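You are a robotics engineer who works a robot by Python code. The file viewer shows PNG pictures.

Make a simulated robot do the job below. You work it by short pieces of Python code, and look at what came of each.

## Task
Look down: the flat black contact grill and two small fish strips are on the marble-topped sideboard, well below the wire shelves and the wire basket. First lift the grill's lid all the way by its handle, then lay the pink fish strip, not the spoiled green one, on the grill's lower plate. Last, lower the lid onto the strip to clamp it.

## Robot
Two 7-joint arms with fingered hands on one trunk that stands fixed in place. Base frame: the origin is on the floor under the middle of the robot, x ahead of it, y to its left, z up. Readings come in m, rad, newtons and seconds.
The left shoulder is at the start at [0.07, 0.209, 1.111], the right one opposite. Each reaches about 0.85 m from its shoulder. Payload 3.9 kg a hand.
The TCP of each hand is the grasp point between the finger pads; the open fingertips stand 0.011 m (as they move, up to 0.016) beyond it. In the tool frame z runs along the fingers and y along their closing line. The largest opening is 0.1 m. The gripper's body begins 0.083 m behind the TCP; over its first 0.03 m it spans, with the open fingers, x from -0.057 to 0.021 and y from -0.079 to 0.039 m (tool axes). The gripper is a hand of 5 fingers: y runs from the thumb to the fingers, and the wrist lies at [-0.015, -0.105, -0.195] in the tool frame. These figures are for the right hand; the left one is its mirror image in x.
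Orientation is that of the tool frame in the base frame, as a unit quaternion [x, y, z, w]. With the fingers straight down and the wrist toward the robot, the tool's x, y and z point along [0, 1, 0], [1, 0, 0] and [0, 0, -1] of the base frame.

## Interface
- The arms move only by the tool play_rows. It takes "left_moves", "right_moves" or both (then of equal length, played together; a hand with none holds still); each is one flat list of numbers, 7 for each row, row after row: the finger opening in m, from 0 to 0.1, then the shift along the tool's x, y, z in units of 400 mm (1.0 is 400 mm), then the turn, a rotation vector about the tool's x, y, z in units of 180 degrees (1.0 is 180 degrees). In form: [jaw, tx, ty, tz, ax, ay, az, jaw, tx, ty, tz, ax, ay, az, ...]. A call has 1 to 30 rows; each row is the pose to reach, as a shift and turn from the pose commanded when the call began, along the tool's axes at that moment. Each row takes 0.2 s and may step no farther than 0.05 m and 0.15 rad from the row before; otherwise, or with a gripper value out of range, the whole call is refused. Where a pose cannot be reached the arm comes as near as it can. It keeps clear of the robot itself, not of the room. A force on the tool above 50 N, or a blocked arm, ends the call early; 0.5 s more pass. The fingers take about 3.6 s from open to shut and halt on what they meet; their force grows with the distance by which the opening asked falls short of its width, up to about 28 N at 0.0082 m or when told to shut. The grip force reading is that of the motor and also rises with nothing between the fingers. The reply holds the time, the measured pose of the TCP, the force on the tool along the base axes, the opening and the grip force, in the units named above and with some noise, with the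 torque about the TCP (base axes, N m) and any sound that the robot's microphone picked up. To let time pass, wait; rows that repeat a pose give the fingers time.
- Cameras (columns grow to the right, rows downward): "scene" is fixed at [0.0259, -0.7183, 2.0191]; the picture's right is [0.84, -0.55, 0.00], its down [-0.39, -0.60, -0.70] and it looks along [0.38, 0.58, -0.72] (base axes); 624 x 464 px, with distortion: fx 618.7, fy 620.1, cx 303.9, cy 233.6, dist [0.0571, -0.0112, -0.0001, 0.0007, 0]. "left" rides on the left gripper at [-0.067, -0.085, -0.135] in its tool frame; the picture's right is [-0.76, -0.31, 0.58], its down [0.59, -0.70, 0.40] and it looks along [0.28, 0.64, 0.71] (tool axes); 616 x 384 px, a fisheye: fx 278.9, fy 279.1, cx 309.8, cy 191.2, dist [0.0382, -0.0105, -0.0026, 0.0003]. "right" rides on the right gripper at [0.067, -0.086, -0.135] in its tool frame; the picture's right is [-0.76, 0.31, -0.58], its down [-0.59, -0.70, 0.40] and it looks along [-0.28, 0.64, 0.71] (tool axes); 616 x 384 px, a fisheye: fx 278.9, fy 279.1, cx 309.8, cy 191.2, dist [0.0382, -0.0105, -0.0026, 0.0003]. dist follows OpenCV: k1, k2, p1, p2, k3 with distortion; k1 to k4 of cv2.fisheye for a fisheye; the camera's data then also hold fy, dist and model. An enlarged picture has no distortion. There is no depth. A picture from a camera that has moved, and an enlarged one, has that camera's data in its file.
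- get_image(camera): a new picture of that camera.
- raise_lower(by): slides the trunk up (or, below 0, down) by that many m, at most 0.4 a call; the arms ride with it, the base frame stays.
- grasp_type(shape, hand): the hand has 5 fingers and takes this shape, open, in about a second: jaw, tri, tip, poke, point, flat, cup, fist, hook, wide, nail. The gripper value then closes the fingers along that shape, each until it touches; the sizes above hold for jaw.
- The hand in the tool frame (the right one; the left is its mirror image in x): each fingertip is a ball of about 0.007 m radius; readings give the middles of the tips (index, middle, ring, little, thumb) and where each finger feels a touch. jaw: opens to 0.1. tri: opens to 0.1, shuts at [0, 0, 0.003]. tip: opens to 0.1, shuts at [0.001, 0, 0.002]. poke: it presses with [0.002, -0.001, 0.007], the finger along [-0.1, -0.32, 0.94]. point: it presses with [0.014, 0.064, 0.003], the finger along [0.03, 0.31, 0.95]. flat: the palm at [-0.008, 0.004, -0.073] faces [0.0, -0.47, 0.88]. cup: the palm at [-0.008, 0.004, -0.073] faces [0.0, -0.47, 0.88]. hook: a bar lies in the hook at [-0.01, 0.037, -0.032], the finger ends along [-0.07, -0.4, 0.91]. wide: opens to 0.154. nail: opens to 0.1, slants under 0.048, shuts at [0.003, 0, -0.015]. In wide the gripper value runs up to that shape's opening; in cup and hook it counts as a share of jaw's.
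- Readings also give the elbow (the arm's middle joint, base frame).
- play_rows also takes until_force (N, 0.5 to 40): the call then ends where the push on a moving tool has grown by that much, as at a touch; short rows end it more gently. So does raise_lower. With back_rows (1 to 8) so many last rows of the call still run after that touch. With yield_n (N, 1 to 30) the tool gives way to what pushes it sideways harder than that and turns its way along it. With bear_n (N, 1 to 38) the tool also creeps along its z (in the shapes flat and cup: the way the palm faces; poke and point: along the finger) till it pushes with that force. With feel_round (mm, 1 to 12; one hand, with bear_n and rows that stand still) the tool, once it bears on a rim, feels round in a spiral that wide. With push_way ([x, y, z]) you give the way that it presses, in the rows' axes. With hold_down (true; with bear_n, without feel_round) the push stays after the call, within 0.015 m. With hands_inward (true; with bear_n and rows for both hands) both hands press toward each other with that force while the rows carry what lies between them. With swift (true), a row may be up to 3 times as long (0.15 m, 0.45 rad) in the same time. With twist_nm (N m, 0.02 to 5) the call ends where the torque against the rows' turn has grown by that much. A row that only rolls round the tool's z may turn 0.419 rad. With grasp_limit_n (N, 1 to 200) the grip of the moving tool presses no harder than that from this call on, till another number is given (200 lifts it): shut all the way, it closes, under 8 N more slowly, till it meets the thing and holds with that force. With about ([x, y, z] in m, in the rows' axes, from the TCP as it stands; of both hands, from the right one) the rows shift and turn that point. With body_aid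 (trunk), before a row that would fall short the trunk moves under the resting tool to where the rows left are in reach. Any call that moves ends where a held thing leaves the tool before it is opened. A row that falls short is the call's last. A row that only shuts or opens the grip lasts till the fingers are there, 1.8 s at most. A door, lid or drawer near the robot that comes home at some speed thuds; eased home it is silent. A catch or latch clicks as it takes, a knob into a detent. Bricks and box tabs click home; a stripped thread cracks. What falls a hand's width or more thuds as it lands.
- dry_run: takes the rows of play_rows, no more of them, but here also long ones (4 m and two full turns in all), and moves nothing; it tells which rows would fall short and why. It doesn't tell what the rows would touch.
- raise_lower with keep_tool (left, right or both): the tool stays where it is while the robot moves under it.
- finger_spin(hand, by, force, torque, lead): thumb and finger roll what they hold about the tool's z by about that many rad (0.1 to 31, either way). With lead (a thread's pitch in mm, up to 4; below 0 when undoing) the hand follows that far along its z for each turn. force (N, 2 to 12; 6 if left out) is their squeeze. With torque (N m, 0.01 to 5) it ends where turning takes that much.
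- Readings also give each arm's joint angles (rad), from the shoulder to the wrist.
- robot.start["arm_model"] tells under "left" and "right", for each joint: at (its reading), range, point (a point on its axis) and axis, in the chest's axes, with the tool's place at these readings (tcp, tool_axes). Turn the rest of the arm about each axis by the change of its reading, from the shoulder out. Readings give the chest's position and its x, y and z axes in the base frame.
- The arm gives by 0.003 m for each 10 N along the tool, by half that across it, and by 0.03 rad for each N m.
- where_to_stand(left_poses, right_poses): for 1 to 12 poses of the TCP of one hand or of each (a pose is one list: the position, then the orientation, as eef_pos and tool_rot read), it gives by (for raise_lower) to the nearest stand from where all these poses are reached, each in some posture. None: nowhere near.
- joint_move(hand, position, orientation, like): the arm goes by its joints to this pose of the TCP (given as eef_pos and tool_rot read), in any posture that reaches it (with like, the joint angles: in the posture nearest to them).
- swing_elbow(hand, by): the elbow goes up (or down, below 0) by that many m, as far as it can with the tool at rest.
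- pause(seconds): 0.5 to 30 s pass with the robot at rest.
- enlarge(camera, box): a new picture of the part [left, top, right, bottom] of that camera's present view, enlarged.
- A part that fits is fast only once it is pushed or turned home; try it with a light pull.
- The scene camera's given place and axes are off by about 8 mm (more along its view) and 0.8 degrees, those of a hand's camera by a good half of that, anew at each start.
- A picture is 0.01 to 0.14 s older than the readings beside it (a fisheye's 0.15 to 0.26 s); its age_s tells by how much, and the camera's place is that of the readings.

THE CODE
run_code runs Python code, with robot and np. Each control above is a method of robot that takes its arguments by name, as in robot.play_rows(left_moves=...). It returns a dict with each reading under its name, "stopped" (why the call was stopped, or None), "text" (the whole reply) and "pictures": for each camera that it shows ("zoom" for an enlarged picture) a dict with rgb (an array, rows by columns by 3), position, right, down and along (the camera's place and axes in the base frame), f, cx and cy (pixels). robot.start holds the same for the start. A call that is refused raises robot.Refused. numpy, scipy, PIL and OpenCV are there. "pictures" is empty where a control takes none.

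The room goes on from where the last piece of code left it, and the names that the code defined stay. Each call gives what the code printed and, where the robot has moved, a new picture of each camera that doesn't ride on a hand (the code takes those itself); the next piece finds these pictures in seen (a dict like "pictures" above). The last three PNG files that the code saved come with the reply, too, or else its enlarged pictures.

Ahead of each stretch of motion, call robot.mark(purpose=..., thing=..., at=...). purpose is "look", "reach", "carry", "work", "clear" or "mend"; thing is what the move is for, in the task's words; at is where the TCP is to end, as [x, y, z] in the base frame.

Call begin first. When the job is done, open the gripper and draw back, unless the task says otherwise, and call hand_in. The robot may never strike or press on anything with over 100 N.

Request:
begin()

```text
The code runs in /workdir/runs/start0.
clock: 0.0
left_eef_pos: [0.388, 0.1906, 1.3957]
left_tool_rot: [0.707, 0.707, 0.001, 0.001]
left_ft_force: [-0.2, 0.1, 0.2]
left_ft_torque: [-0.02, 0.06, -0.01]
left_gripper_width: 0.0999
left_gripper_force: 0.0
left_shape: jaw
left_fingertips: [[-0.0065, 0.0554, -0.0002], [0.0119, 0.0571, 0.0038], [0.0273, 0.0578, 0.0001], [0.0423, 0.0538, -0.0206], [0.0001, -0.0579, 0.0029]]
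left_joint angles: [2.759, 0.73, 1.517, 1.358, 0.892, 2.55, 2.803]
left_elbow: [0.1583, 0.3818, 1.3243]
right_eef_pos: [0.395, -0.1765, 1.4013]
right_tool_rot: [0.707, 0.708, 0.001, 0.0]
right_ft_force: [-0.1, 0.2, 0.0]
right_ft_torque: [0.01, -0.02, -0.02]
right_gripper_width: 0.0998
right_gripper_force: 0.1
right_shape: jaw
right_fingertips: [[0.0056, 0.055, 0.0001], [-0.0112, 0.0571, 0.004], [-0.028, 0.057, -0.0002], [-0.0428, 0.0522, -0.0209], [-0.0001, -0.0586, 0.0035]]
right_joint angles: [2.96, 0.635, 1.192, 1.299, -0.197, -2.29, 1.45]
right_elbow: [0.1256, -0.3566, 1.3522]
trunk travel left (down, up): [-0.753, 0.087]
chest position: [-0.0004, 0.0008, 1.1118]
chest axes: [[1.0, 0.0, 0.0], [0.0, 1.0, 0.0], [0.0, 0.0, 1.0]]
at 0 s; pictures: scene
```

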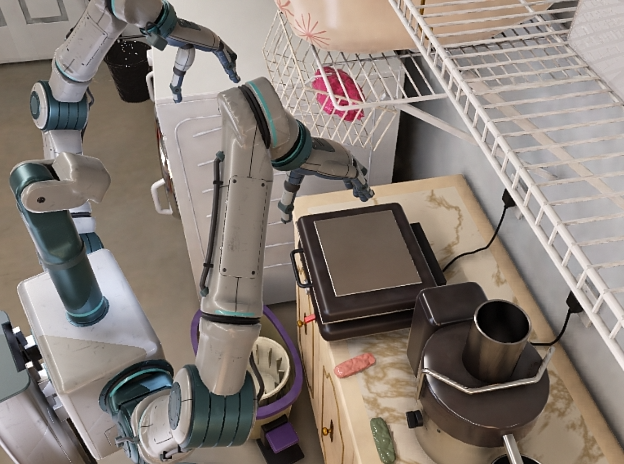

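```python
from PIL import Image
import json
def save(p,name,scale=1):
    im=Image.fromarray(np.asarray(p['rgb']).astype('uint8'))
    if scale!=1: im=im.resize((int(im.width*scale),int(im.height*scale)),Image.LANCZOS)
    im.save(name)
print(robot.start.keys())
print(robot.start['arm_model'])
s0=robot.start['pictures']['scene']
print({k:v for k,v in s0.items() if k!='rgb'})
z=robot.enlarge(camera='scene',box=[270,170,500,360])
z0=z['pictures']['zoom']; print({k:v for k,v in z0.items() if k!='rgb'}, z0['rgb'].shape)
save(z0,'z0.png')
l0=robot.get_image(camera='left')['pictures']['left']; r0=robot.get_image(camera='right')['pictures']['right']
save(l0,'l0.png',2); save(r0,'r0.png',2)
print({k:v for k,v in l0.items() if k!='rgb'});print({k:v for k,v in r0.items() if k!='rgb'})
```

```text
dict_keys(['stopped', 'text', 'clock', 'left_eef_pos', 'left_tool_rot', 'left_ft_force', 'left_ft_torque', 'left_gripper_width', 'left_gripper_force', 'left_shape', 'left_fingertips', 'left_joint angles', 'left_elbow', 'right_eef_pos', 'right_tool_rot', 'right_ft_force', 'right_ft_torque', 'right_gripper_width', 'right_gripper_force', 'right_shape', 'right_fingertips', 'right_joint angles', 'right_elbow', 'trunk travel left (down, up)', 'chest position', 'chest axes', 'pictures', 'arm_model'])
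{'left': {'at': [2.75954, 0.7299, 1.51669, 1.35752, 0.89186, 2.54975, 2.8023], 'range': [[-1.15192, 2.96706], [-0.40143, 2.56563], [-2.56563, 2.56563], [0.03491, 2.51327], [-2.86234, 2.86234], [-2.86234, 2.86234], [-3.00197, 3.00197]], 'point': [[0.07, 0.1395, 0.0], [0.07, 0.2087, 0.0], [0.094, 0.2664, 0.0598], [0.1589, 0.3788, 0.217], [0.2029, 0.3396, 0.312], [0.2831, 0.2053, 0.4793], [0.3163, 0.2053, 0.4354]], 'axis': [[0.0, -1.0, 0.0], [-0.9279, 0.0, 0.3728], [-0.2778, -0.6668, -0.6915], [0.9131, 0.0403, -0.4058], [-0.3505, 0.5862, -0.7304], [-0.5313, 0.8166, 0.2255], [-0.602, 0.0003, 0.7985]], 'slides': [False, False, False, False, False, False, False], 'tcp': [0.3884, 0.1903, 0.2844], 'tool_axes': [[-0.0001, 1.0, -0.0005], [1.0, 0.0001, 0.0002], [0.0002, -0.0005, -1.0]]}, 'right': {'at': [2.96008, 0.636, 1.19258, 1.29818, -0.19792, -2.29074, 1.45037], 'range': [[-1.15192, 2.96706], [-0.40143, 2.56563], [-2.56563, 2.56563], [0.03491, 2.51327], [-2.86234, 2.86234], [-2.86234, 2.86234], [-3.00197, 3.00197]], 'point': [[0.07, -0.1395, 0.0], [0.07, -0.2087, 0.0], [0.0825, -0.2601, 0.0684], [0.1256, -0.3577, 0.2421], [0.1783, -0.3203, 0.3333], [0.2894, -0.192, 0.4872], [0.3225, -0.192, 0.4433]], 'axis': [[0.0, -1.0, 0.0], [0.9836, 0.0, -0.1805], [0.1452, -0.594, 0.7913], [-0.8744, 0.2971, 0.3835], [0.4849, 0.56, 0.6718], [0.9875, -0.1039, 0.1183], [0.6022, 0.0002, -0.7984]], 'slides': [False, False, False, False, False, False, False], 'tcp': [0.3946, -0.177, 0.2923], 'tool_axes': [[-0.0002, 1.0, 0.0001], [1.0, 0.0002, 0.0004], [0.0004, 0.0001, -1.0]]}}
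{'position': array([ 0.0259, -0.7183,  2.0191]), 'right': array([ 0.8361, -0.5486,  0.    ]), 'down': array([-0.393 , -0.599 , -0.6976]), 'along': array([ 0.3827,  0.5833, -0.7165]), 'f': 618.7, 'cx': 303.9, 'cy': 233.6, 'fy': 620.1, 'dist': array([ 0.0571, -0.0112, -0.0001,  0.0007,  0.    ]), 'model': 'radial', 'age_s': 0.131}
{'position': array([ 0.0259, -0.7183,  2.0191]), 'right': array([ 0.8361, -0.5486,  0.    ]), 'down': array([-0.393 , -0.599 , -0.6976]), 'along': array([ 0.3827,  0.5833, -0.7165]), 'f': 1499.0, 'cx': 117.0, 'cy': 153.6, 'age_s': 0.131} (458, 624, 3)
{'position': array([0.3026, 0.123 , 1.5306]), 'right': array([-0.3066, -0.7573, -0.5766]), 'down': array([-0.7023,  0.5889, -0.3999]), 'along': array([ 0.6425,  0.2823, -0.7124]), 'f': 278.9, 'cx': 309.8, 'cy': 191.2, 'fy': 279.1, 'dist': array([ 0.0382, -0.0105, -0.0026,  0.0003]), 'model': 'fisheye', 'age_s': 0.247}
{'position': array([ 0.3098, -0.1091,  1.5371]), 'right': array([ 0.3061, -0.7564,  0.5781]), 'down': array([-0.7034, -0.5889, -0.398 ]), 'along': array([ 0.6415, -0.2847, -0.7124]), 'f': 278.9, 'cx': 309.8, 'cy': 191.2, 'fy': 279.1, 'dist': array([ 0.0382, -0.0105, -0.0026,  0.0003]), 'model': 'fisheye', 'age_s': 0.218}
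at 0 s; pictures: z0.png, l0.png, r0.png
```

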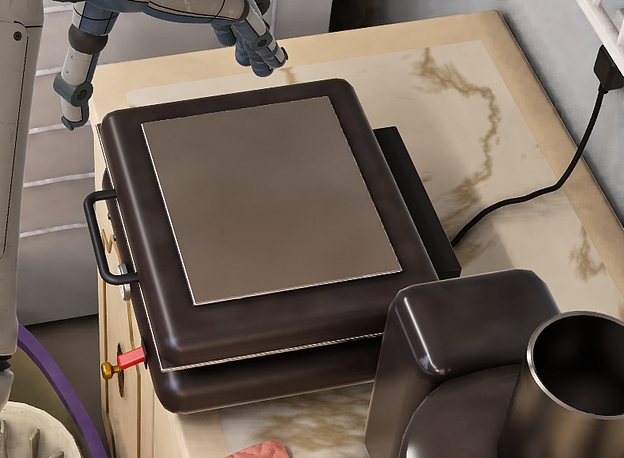

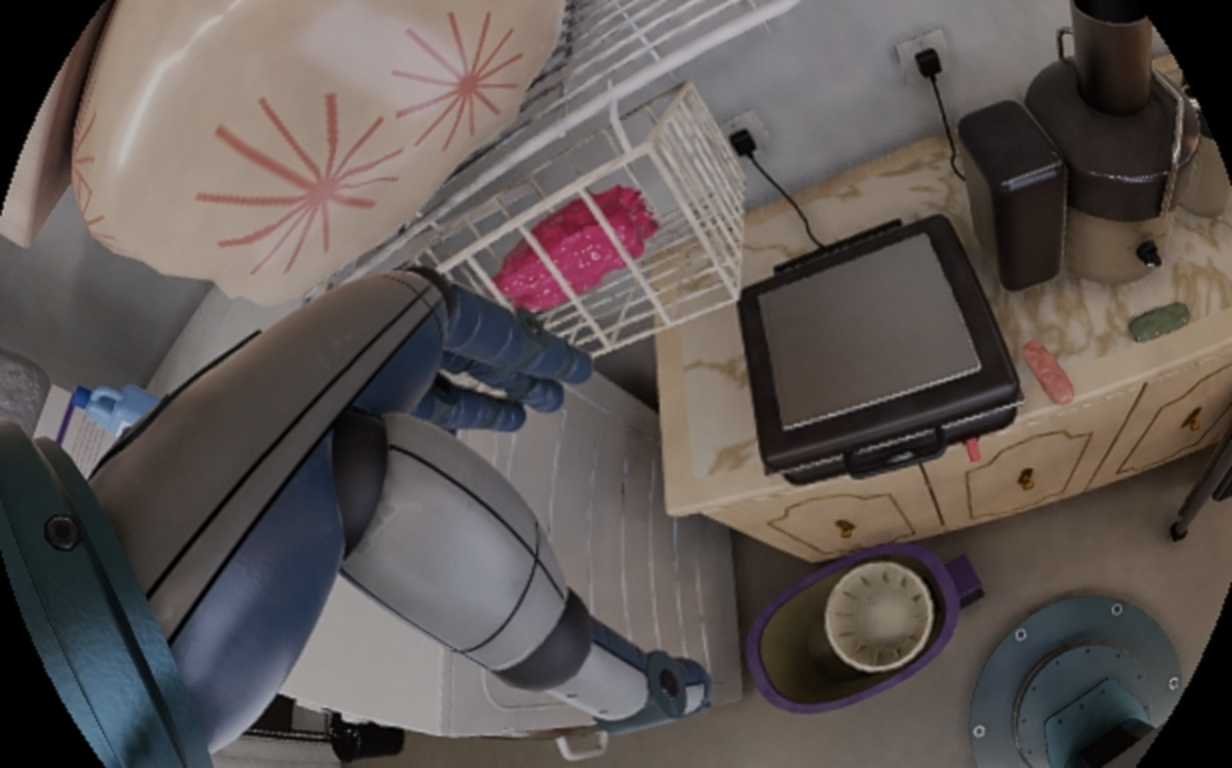

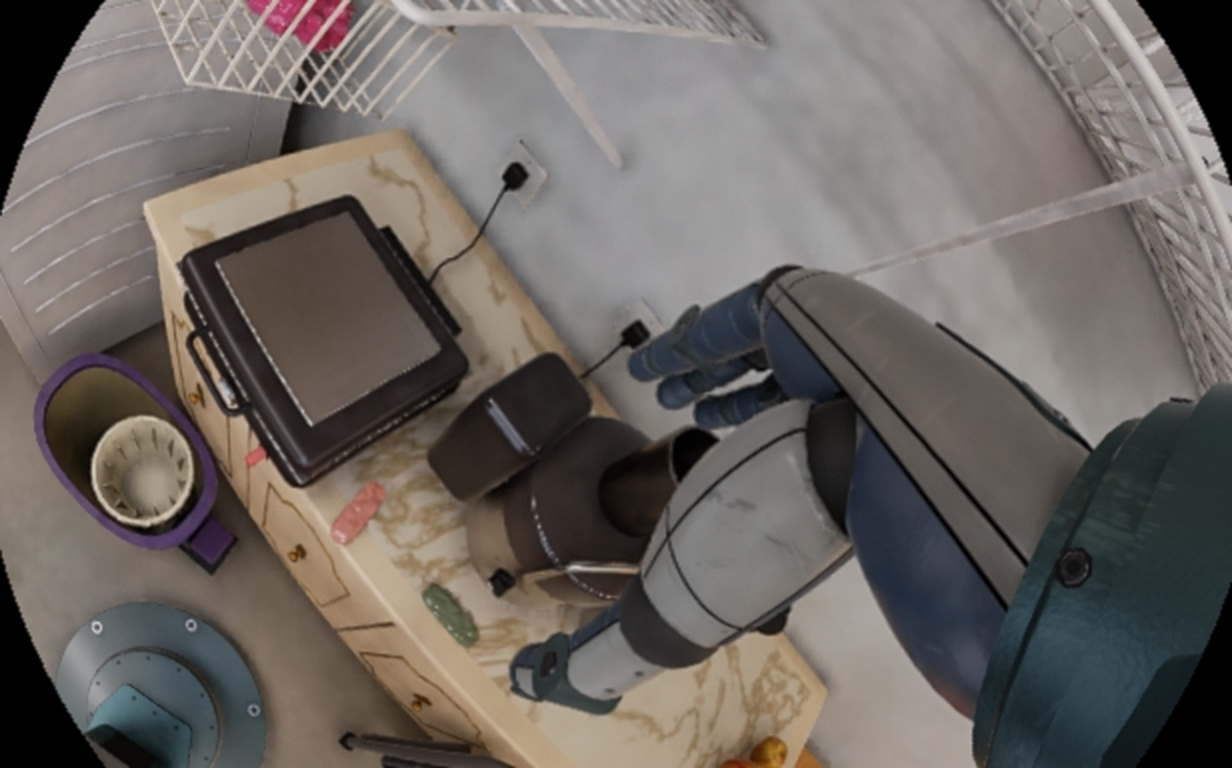

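```python
import cv2
from scipy.spatial.transform import Rotation as Rot
def ray(p,u,v):
    f=p['f']; fy=p.get('fy',f)
    K=np.array([[f,0,p['cx']],[0,fy,p['cy']],[0,0,1.]])
    pt=np.array([[[u,v]]],float)
    if p.get('model')=='fisheye':
        x,y=cv2.fisheye.undistortPoints(pt,K,np.array(p['dist'],float))[0,0]
    elif 'dist' in p:
        x,y=cv2.undistortPoints(pt,K,np.array(p['dist'],float))[0,0]
    else:
        x,y=(u-p['cx'])/f,(v-p['cy'])/fy
    d=x*np.array(p['right'])+y*np.array(p['down'])+np.array(p['along'])
    return np.array(p['position']),d/np.linalg.norm(d)
def proj(p,X):
    X=np.atleast_2d(X)-np.array(p['position'])
    R=np.array([p['right'],p['down'],p['along']]); c=X@R.T
    f=p['f']; fy=p.get('fy',f)
    K=np.array([[f,0,p['cx']],[0,fy,p['cy']],[0,0,1.]])
    if p.get('model')=='fisheye':
        return cv2.fisheye.projectPoints(c[None].astype(float),np.zeros(3),np.zeros(3),K,np.array(p['dist'],float))[0].reshape(-1,2)
    return cv2.projectPoints(c.astype(float),np.zeros(3),np.zeros(3),K,np.array(p.get('dist',np.zeros(5)),float))[0].reshape(-1,2)
def tri(*obs):
    A=np.zeros((3,3));b=np.zeros(3);rs=[ray(*o) for o in obs]
    for o,d in rs:
        M=np.eye(3)-np.outer(d,d);A+=M;b+=M@o
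    X=np.linalg.solve(A,b)
    return X.round(4),[round(float(np.linalg.norm(np.cross(X-o,d))),4) for o,d in rs]
def onz(p,u,v,z):
    o,d=ray(p,u,v);return o+d*(z-o[2])/d[2]
def zoom(cam,box,name,scale=1):
    p=robot.enlarge(camera=cam,box=box)['pictures']['zoom'];save(p,name,scale);print(name,p['rgb'].shape);return p
zl=zoom('left',[360,90,560,250],'zl.png',2)
zr=zoom('right',[70,85,250,285],'zr.png',2)
zs=zoom('scene',[280,190,460,390],'zs.png',2)
```

```text
zl.png (616, 616, 3)
zr.png (616, 616, 3)
zs.png (458, 624, 3)
at 0 s; pictures: zl.png, zr.png, zs.png
```

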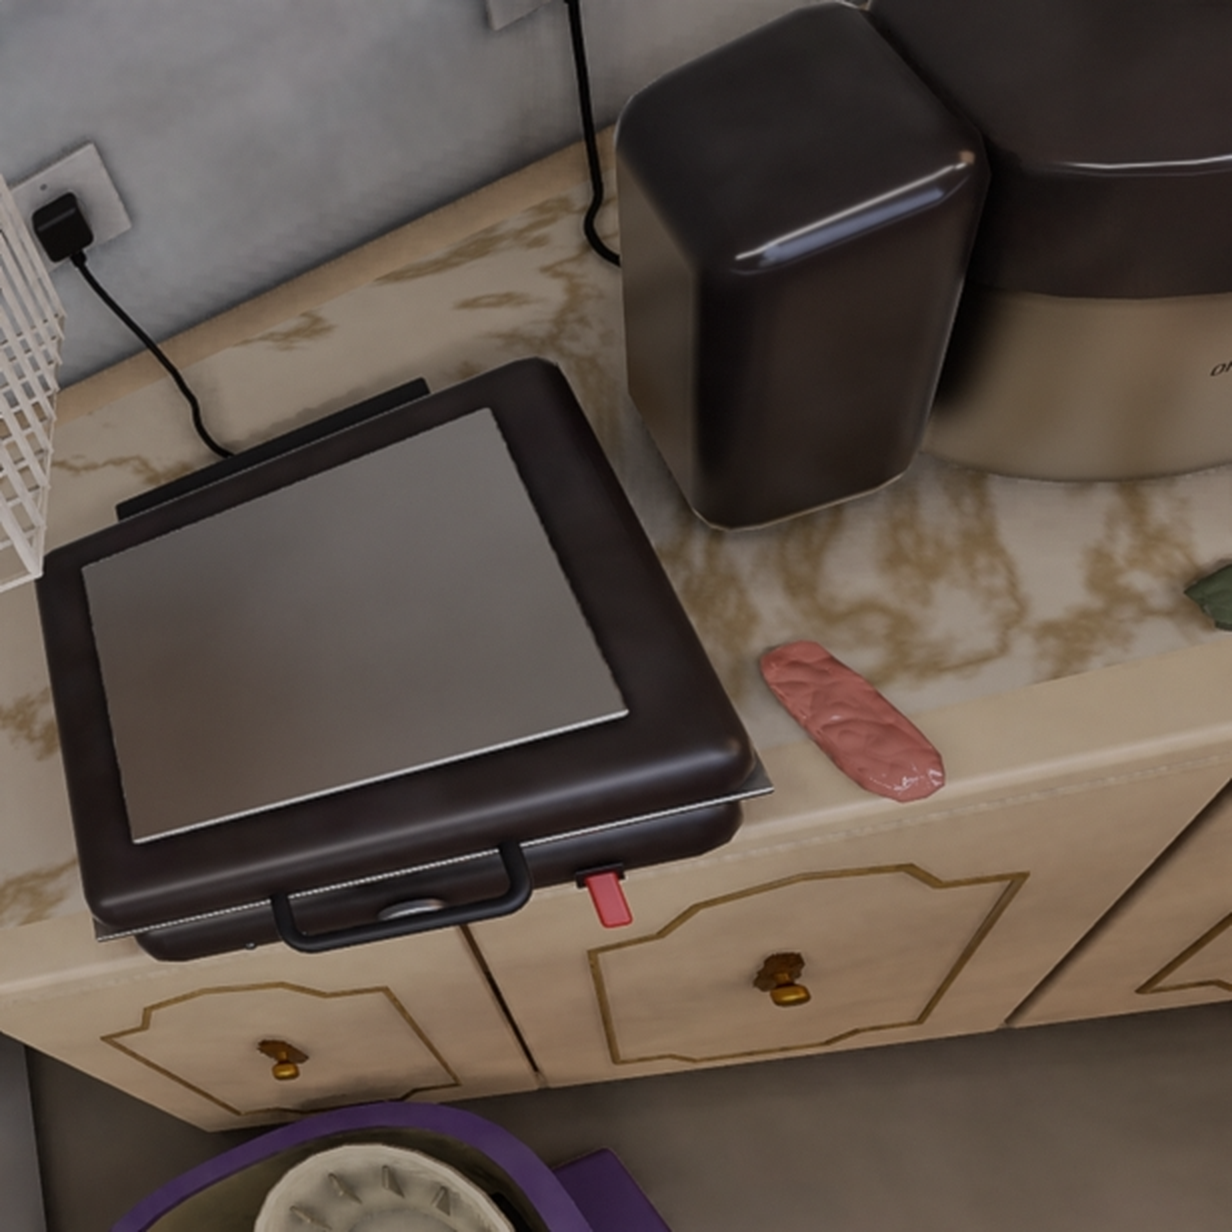

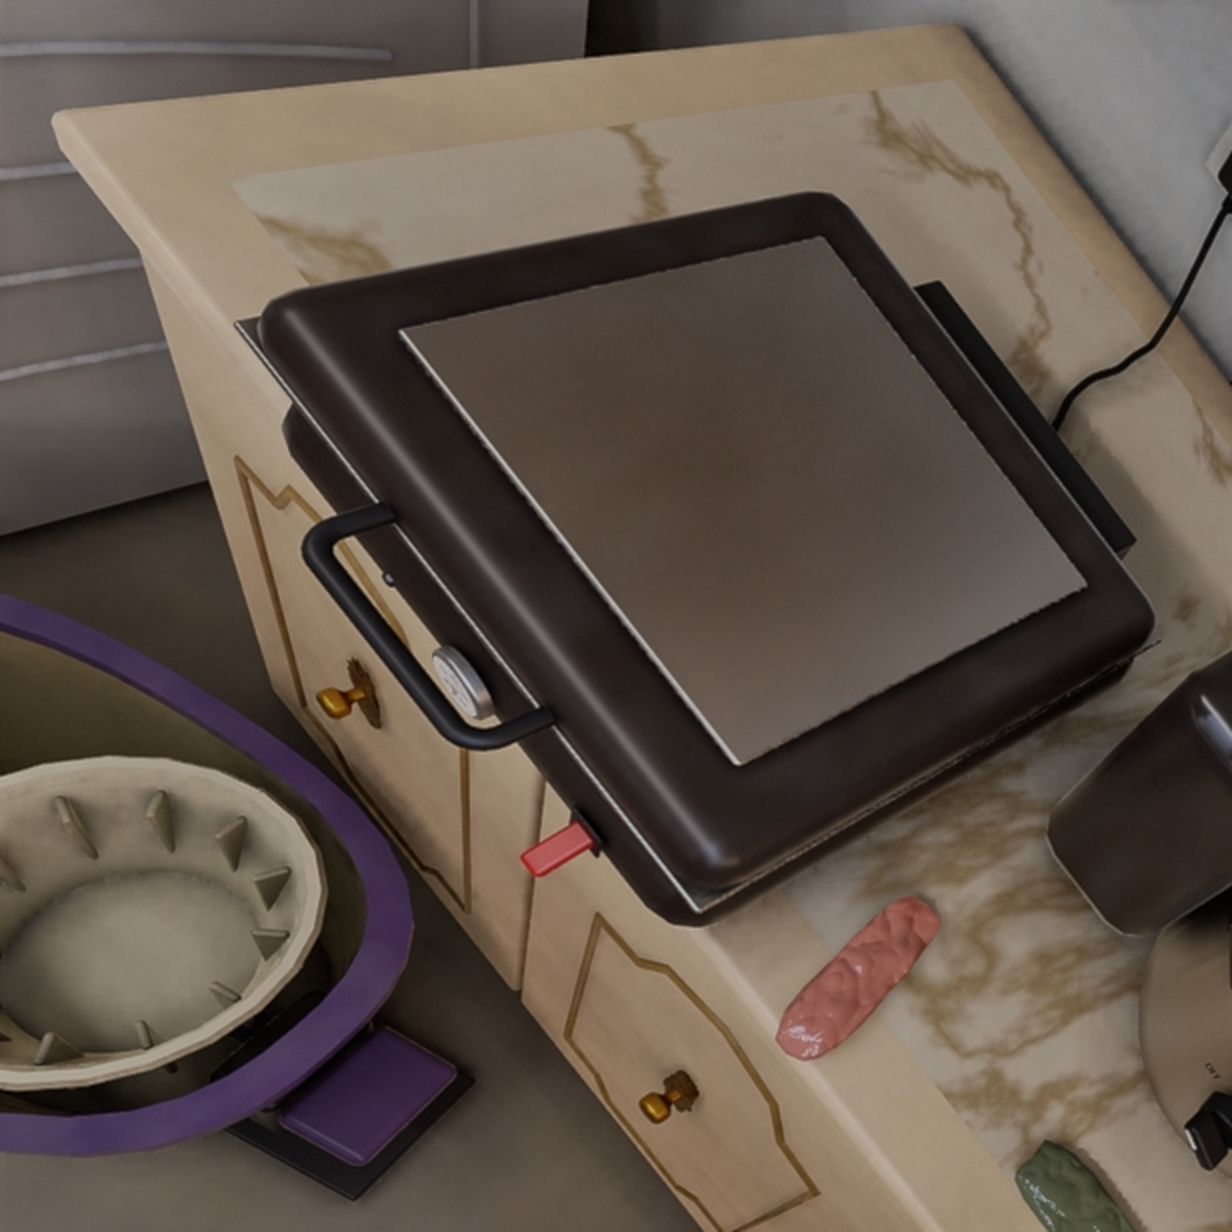

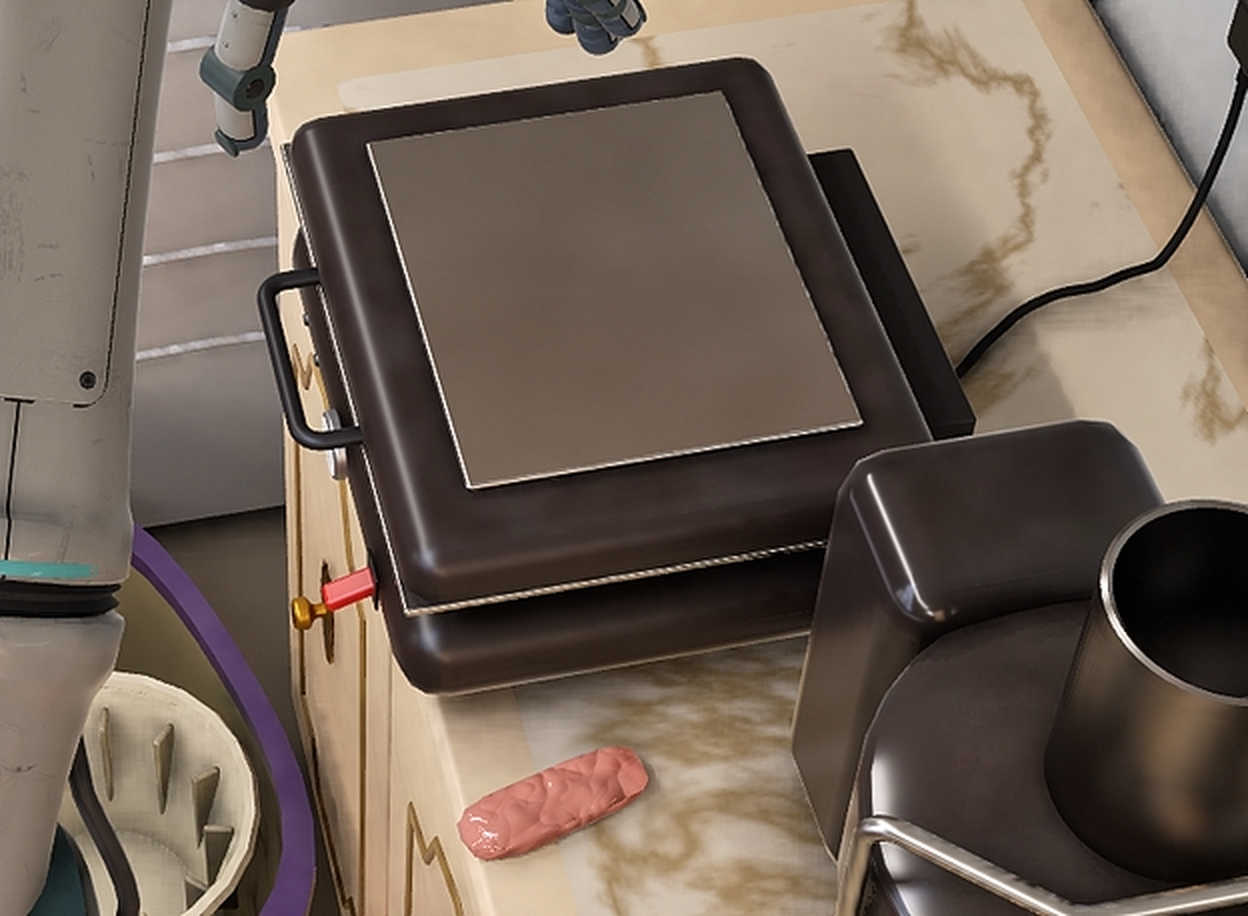

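```python
def T(l=None,r=None,s=None):
    obs=[]
    for p,q in ((zl,l),(zr,r),(zs,s)):
        if q is not None: obs.append((p,q[0]/2-.25,q[1]/2-.25))
    return tri(*obs)
pts={
'plate FL':((135,841),(399,331),(367,144)),
'plate FR':((628,712),(739,765),(471,488)),
'plate BR':((489,408),(1087,587),(862,423)),
'plate BL':((83,568),(822,237),(722,92)),
'rim FL':((97,939),(235,322),(283,145)),
'rim FR':((773,791),(699,912),(408,614)),
'hinge BL':((117,507),(940,281),(851,149)),
'hinge BR':((424,377),(1136,540),(974,418)),
'handle rootL':((279,897),(392,513),(318,276)),
'handle rootR':((510,848),(550,716),(360,435)),
'handle corL':((298,941),(316,545),(268,289)),
'handle corR':((521,899),(470,738),(303,438)),
'red tip':((619,925),(528,868),(327,598)),
'strip near':((920,792),(793,1052),(466,840)),
'strip far':((783,650),(925,903),(642,765)),
'strip mid':((853,720),(858,978),(553,802)),
'knob1':((286,1071),(332,703),(303,612)),
}
for k,v in pts.items():
    print(k,T(*v),'LR',T(v[0],v[1])[0],'RS',T(None,v[1],v[2])[0],'LS',T(v[0],None,v[2])[0])
```

```text
plate FL (array([0.6318, 0.1897, 0.9237]), [0.0063, 0.0146, 0.0207]) LR [0.6245 0.1916 0.9155] RS [0.6229 0.1747 0.947 ] LS [0.64   0.1912 0.924 ]
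plate FR (array([ 0.54  , -0.0384,  0.9324]), [0.007, 0.012, 0.0184]) LR [ 0.5352 -0.0381  0.9193] RS [ 0.5372 -0.0446  0.9475] LS [ 0.5466 -0.0374  0.9323]
plate BR (array([ 0.7306, -0.1099,  0.925 ]), [0.0034, 0.0133, 0.0167]) LR [ 0.7232 -0.1099  0.921 ] RS [ 0.731  -0.1104  0.9274] LS [ 0.7365 -0.1097  0.9281]
plate BL (array([0.8297, 0.121 , 0.9128]), [0.0035, 0.0149, 0.0179]) LR [0.8135 0.1188 0.9184] RS [0.8397 0.1283 0.9023] LS [0.8356 0.1203 0.9174]
rim FL (array([0.6098, 0.244 , 0.8903]), [0.0076, 0.0152, 0.0222]) LR [0.604  0.2486 0.8764] RS [0.5927 0.2136 0.9335] LS [0.619  0.2466 0.8889]
rim FR (array([ 0.4866, -0.0632,  0.9008]), [0.0081, 0.0114, 0.0182]) LR [ 0.4825 -0.0636  0.8813] RS [ 0.4839 -0.0705  0.9193] LS [ 0.493  -0.0616  0.8995]
hinge BL (array([0.8917, 0.0749, 0.8719]), [0.0037, 0.0148, 0.018]) LR [0.8759 0.0733 0.8764] RS [0.9005 0.0803 0.8636] LS [0.897  0.0743 0.8771]
hinge BR (array([ 0.8074, -0.1168,  0.8848]), [0.0033, 0.0135, 0.0167]) LR [ 0.7964 -0.1159  0.8855] RS [ 0.8104 -0.1158  0.8834] LS [ 0.8129 -0.117   0.8888]
handle rootL (array([0.5677, 0.1412, 0.9015]), [0.0085, 0.0133, 0.0206]) LR [0.5649 0.1456 0.8806] RS [0.5563 0.1202 0.9366] LS [0.5751 0.1436 0.9011]
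handle rootR (array([0.5248, 0.0364, 0.9061]), [0.0091, 0.0117, 0.0196]) LR [0.5217 0.0383 0.8844] RS [0.5191 0.0238 0.9316] LS [0.5313 0.0384 0.9054]
handle corL (array([0.5389, 0.1463, 0.9053]), [0.0078, 0.0141, 0.0205]) LR [0.5352 0.1511 0.8853] RS [0.5268 0.1227 0.9438] LS [0.5471 0.1489 0.9039]
handle corR (array([0.4993, 0.0494, 0.9096]), [0.0084, 0.0114, 0.0188]) LR [0.495  0.0518 0.8914] RS [0.4944 0.0367 0.9343] LS [0.5058 0.0511 0.9083]
red tip (array([0.4877, 0.0121, 0.827 ]), [0.0085, 0.0132, 0.0199]) LR [0.4836 0.014  0.8023] RS [ 4.828e-01 -1.000e-04  8.539e-01] LS [0.4954 0.0142 0.8244]
strip near (array([ 0.4762, -0.1336,  0.8067]), [0.0069, 0.0122, 0.0167]) LR [ 0.4736 -0.1369  0.7803] RS [ 0.4731 -0.1398  0.8258] LS [ 0.4833 -0.1317  0.804 ]
strip far (array([ 0.5734, -0.1463,  0.8047]), [0.0067, 0.0113, 0.0178]) LR [ 0.5671 -0.1461  0.7963] RS [ 0.5734 -0.1487  0.8133] LS [ 0.5796 -0.1463  0.8045]
strip mid (array([ 0.5223, -0.1398,  0.8072]), [0.0068, 0.0124, 0.0183]) LR [ 0.5174 -0.1409  0.7915] RS [ 0.5206 -0.1441  0.8209] LS [ 0.5294 -0.1391  0.8058]
knob1 (array([0.6094, 0.2364, 0.4623]), [0.01, 0.0193, 0.0262]) LR [0.6087 0.2484 0.4158] RS [0.5936 0.2056 0.5219] LS [0.6227 0.2419 0.4528]
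at 0 s; pictures: none, as the robot has not moved
```

```python
from PIL import ImageDraw
st=robot.start
def pose(r,h): return np.array(r[h+'_eef_pos']),Rot.from_quat(r[h+'_tool_rot'])
def tips(r,h):
    p,R=pose(r,h);return p+R.apply(np.array(r[h+'_fingertips']))
def overlay(p,X,name,scale=2,rad=None,lines=False):
    im=Image.fromarray(np.asarray(p['rgb']).astype('uint8')); im=im.resize((im.width*scale,im.height*scale),Image.LANCZOS)
    d=ImageDraw.Draw(im);uv=(proj(p,X)+.5)*scale-.5
    for i,(u,v) in enumerate(uv):
        r=3 if rad is None else rad*p['f']*scale/np.linalg.norm(np.atleast_2d(X)[i]-p['position'])
        d.ellipse([u-r,v-r,u+r,v+r],outline=(0,255,0));d.text((u+r,v),str(i),fill=(255,255,0))
    if lines: d.line([tuple(x) for x in uv],fill=(0,255,0))
    im.save(name);return uv.round(1)
za=zoom('scene',[270,160,385,235],'za.png')
zb=zoom('scene',[155,40,250,110],'zb.png')
print(overlay(za,tips(st,'right'),'za.png',rad=.007));print(overlay(zb,tips(st,'left'),'zb.png',rad=.007))
zc=zoom('scene',[230,0,560,240],'zc.png',2)
```

```text
za.png (458, 624, 3)
zb.png (458, 624, 3)
[[763.  387. ]
 [846.1 471.4]
 [920.8 519.3]
 [968.1 482. ]
 [ 82.2 750.4]]
[[903.8 589.5]
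 [855.1 550.3]
 [805.7 476.1]
 [715.1 306.7]
 [134.6 844.1]]
zc.png (458, 624, 3)
at 0 s; pictures: za.png, zb.png, zc.png
```

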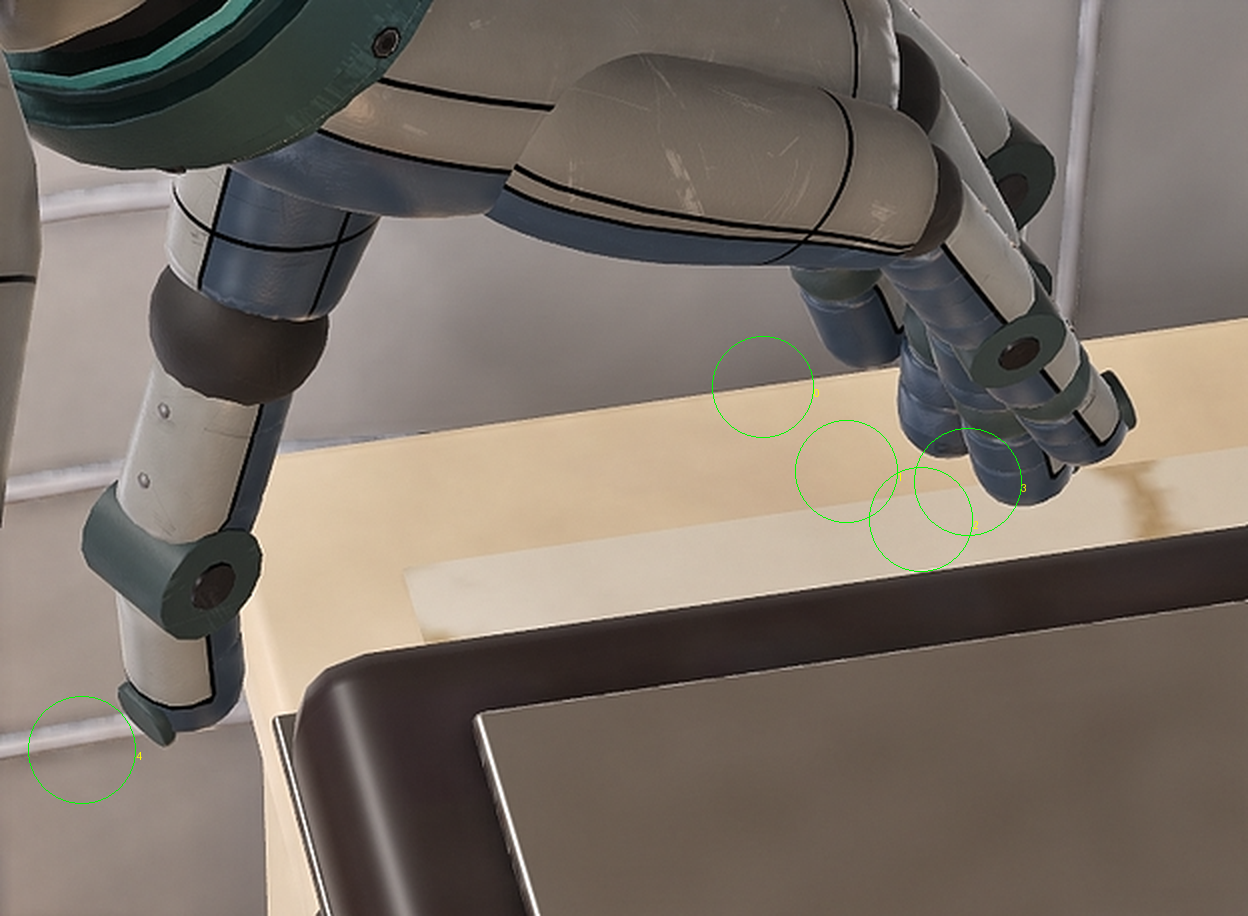

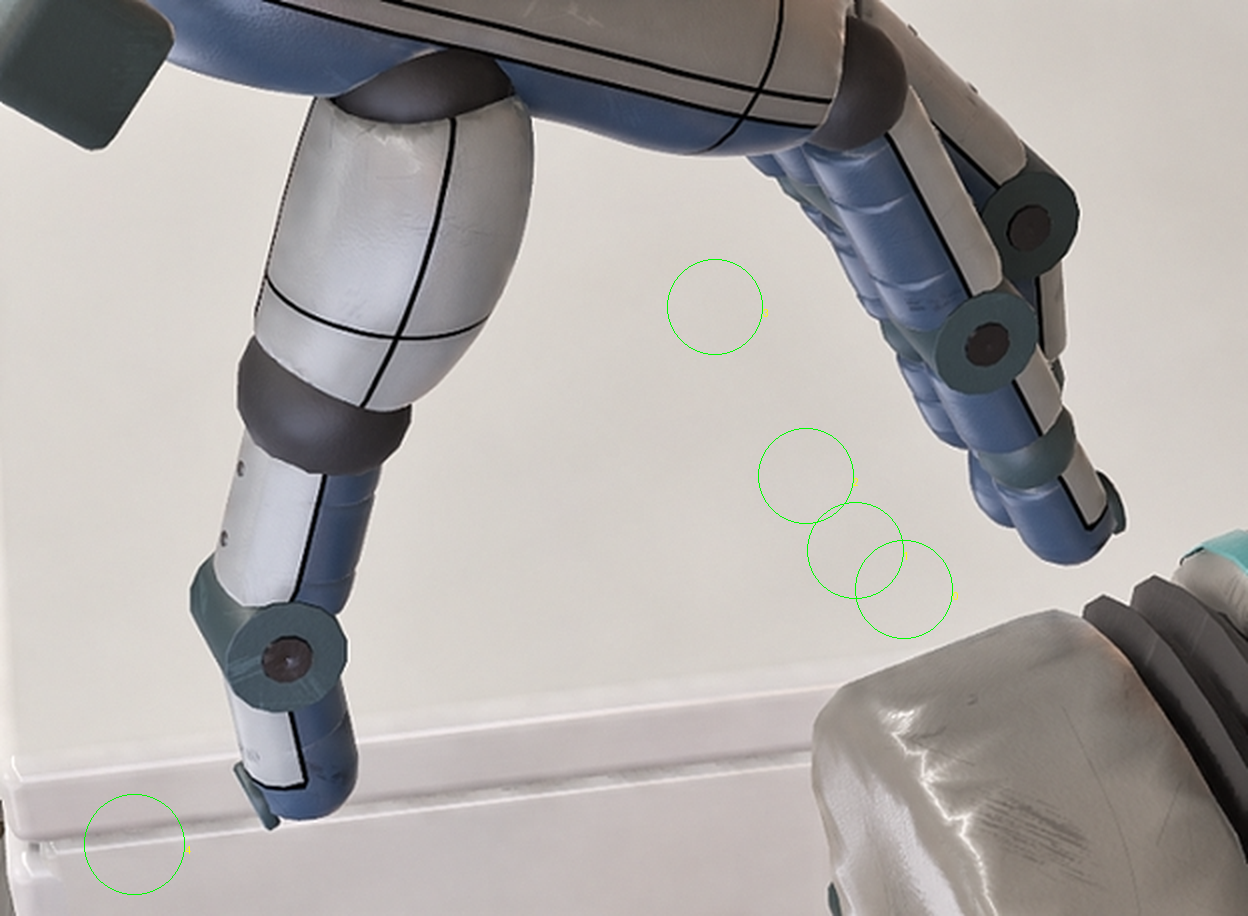

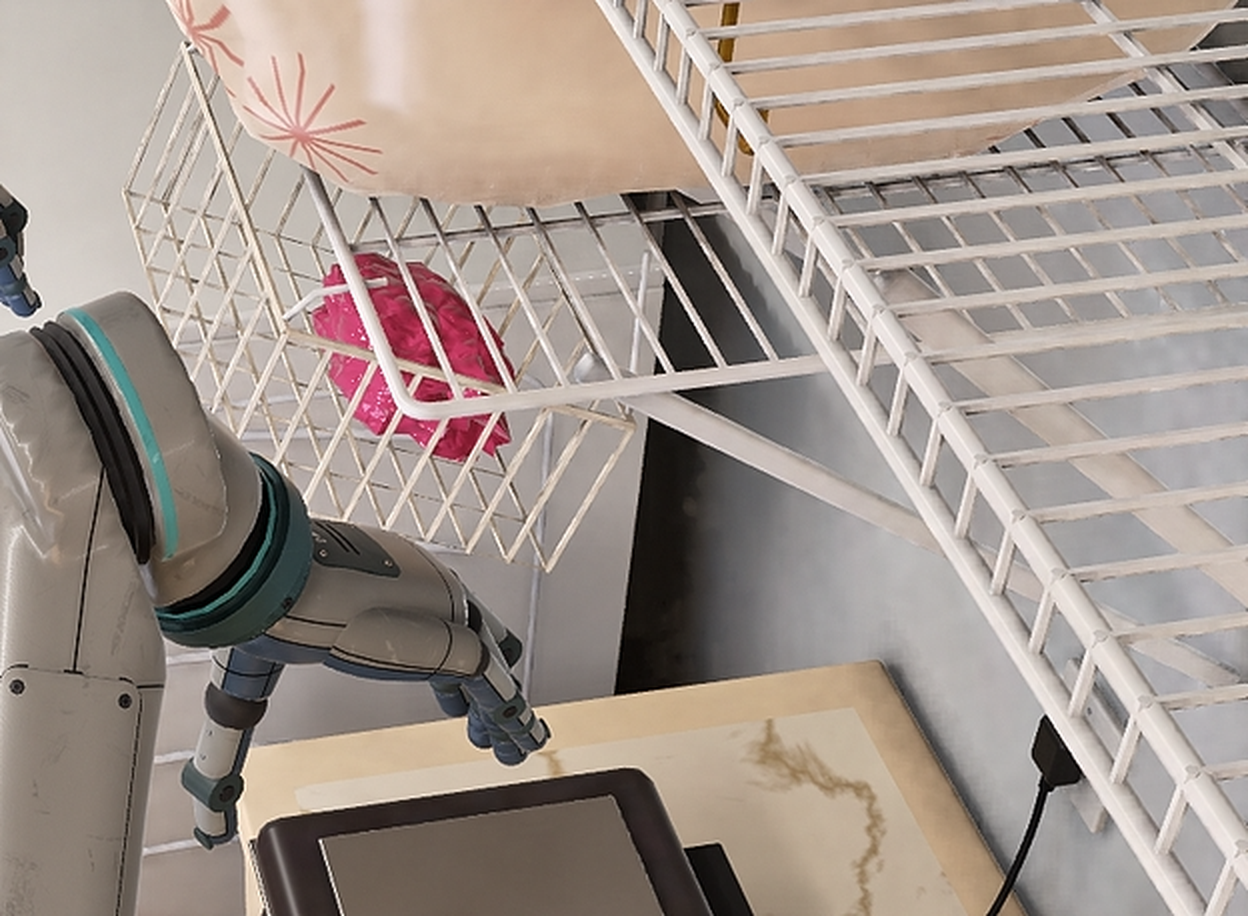

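```python
zd=zoom('left',[195,160,400,384],'zd.png')
ze=zoom('right',[215,150,420,384],'ze.png')
print(overlay(zd,tips(st,'left'),'zd.png',rad=.007));print(overlay(ze,tips(st,'right'),'ze.png',rad=.007))
zf=zoom('left',[180,0,400,190],'zf.png',2)
```

```text
zd.png (616, 616, 3)
ze.png (616, 616, 3)
[[619.1  92.1]
 [550.7 160.7]
 [470.4 202. ]
 [319.2 226.6]
 [876.1 850.2]]
[[636.3 140.2]
 [696.6 198.8]
 [780.7 245.5]
 [925.5 272.7]
 [379.9 873.3]]
zf.png (616, 616, 3)
at 0 s; pictures: zd.png, ze.png, zf.png
```

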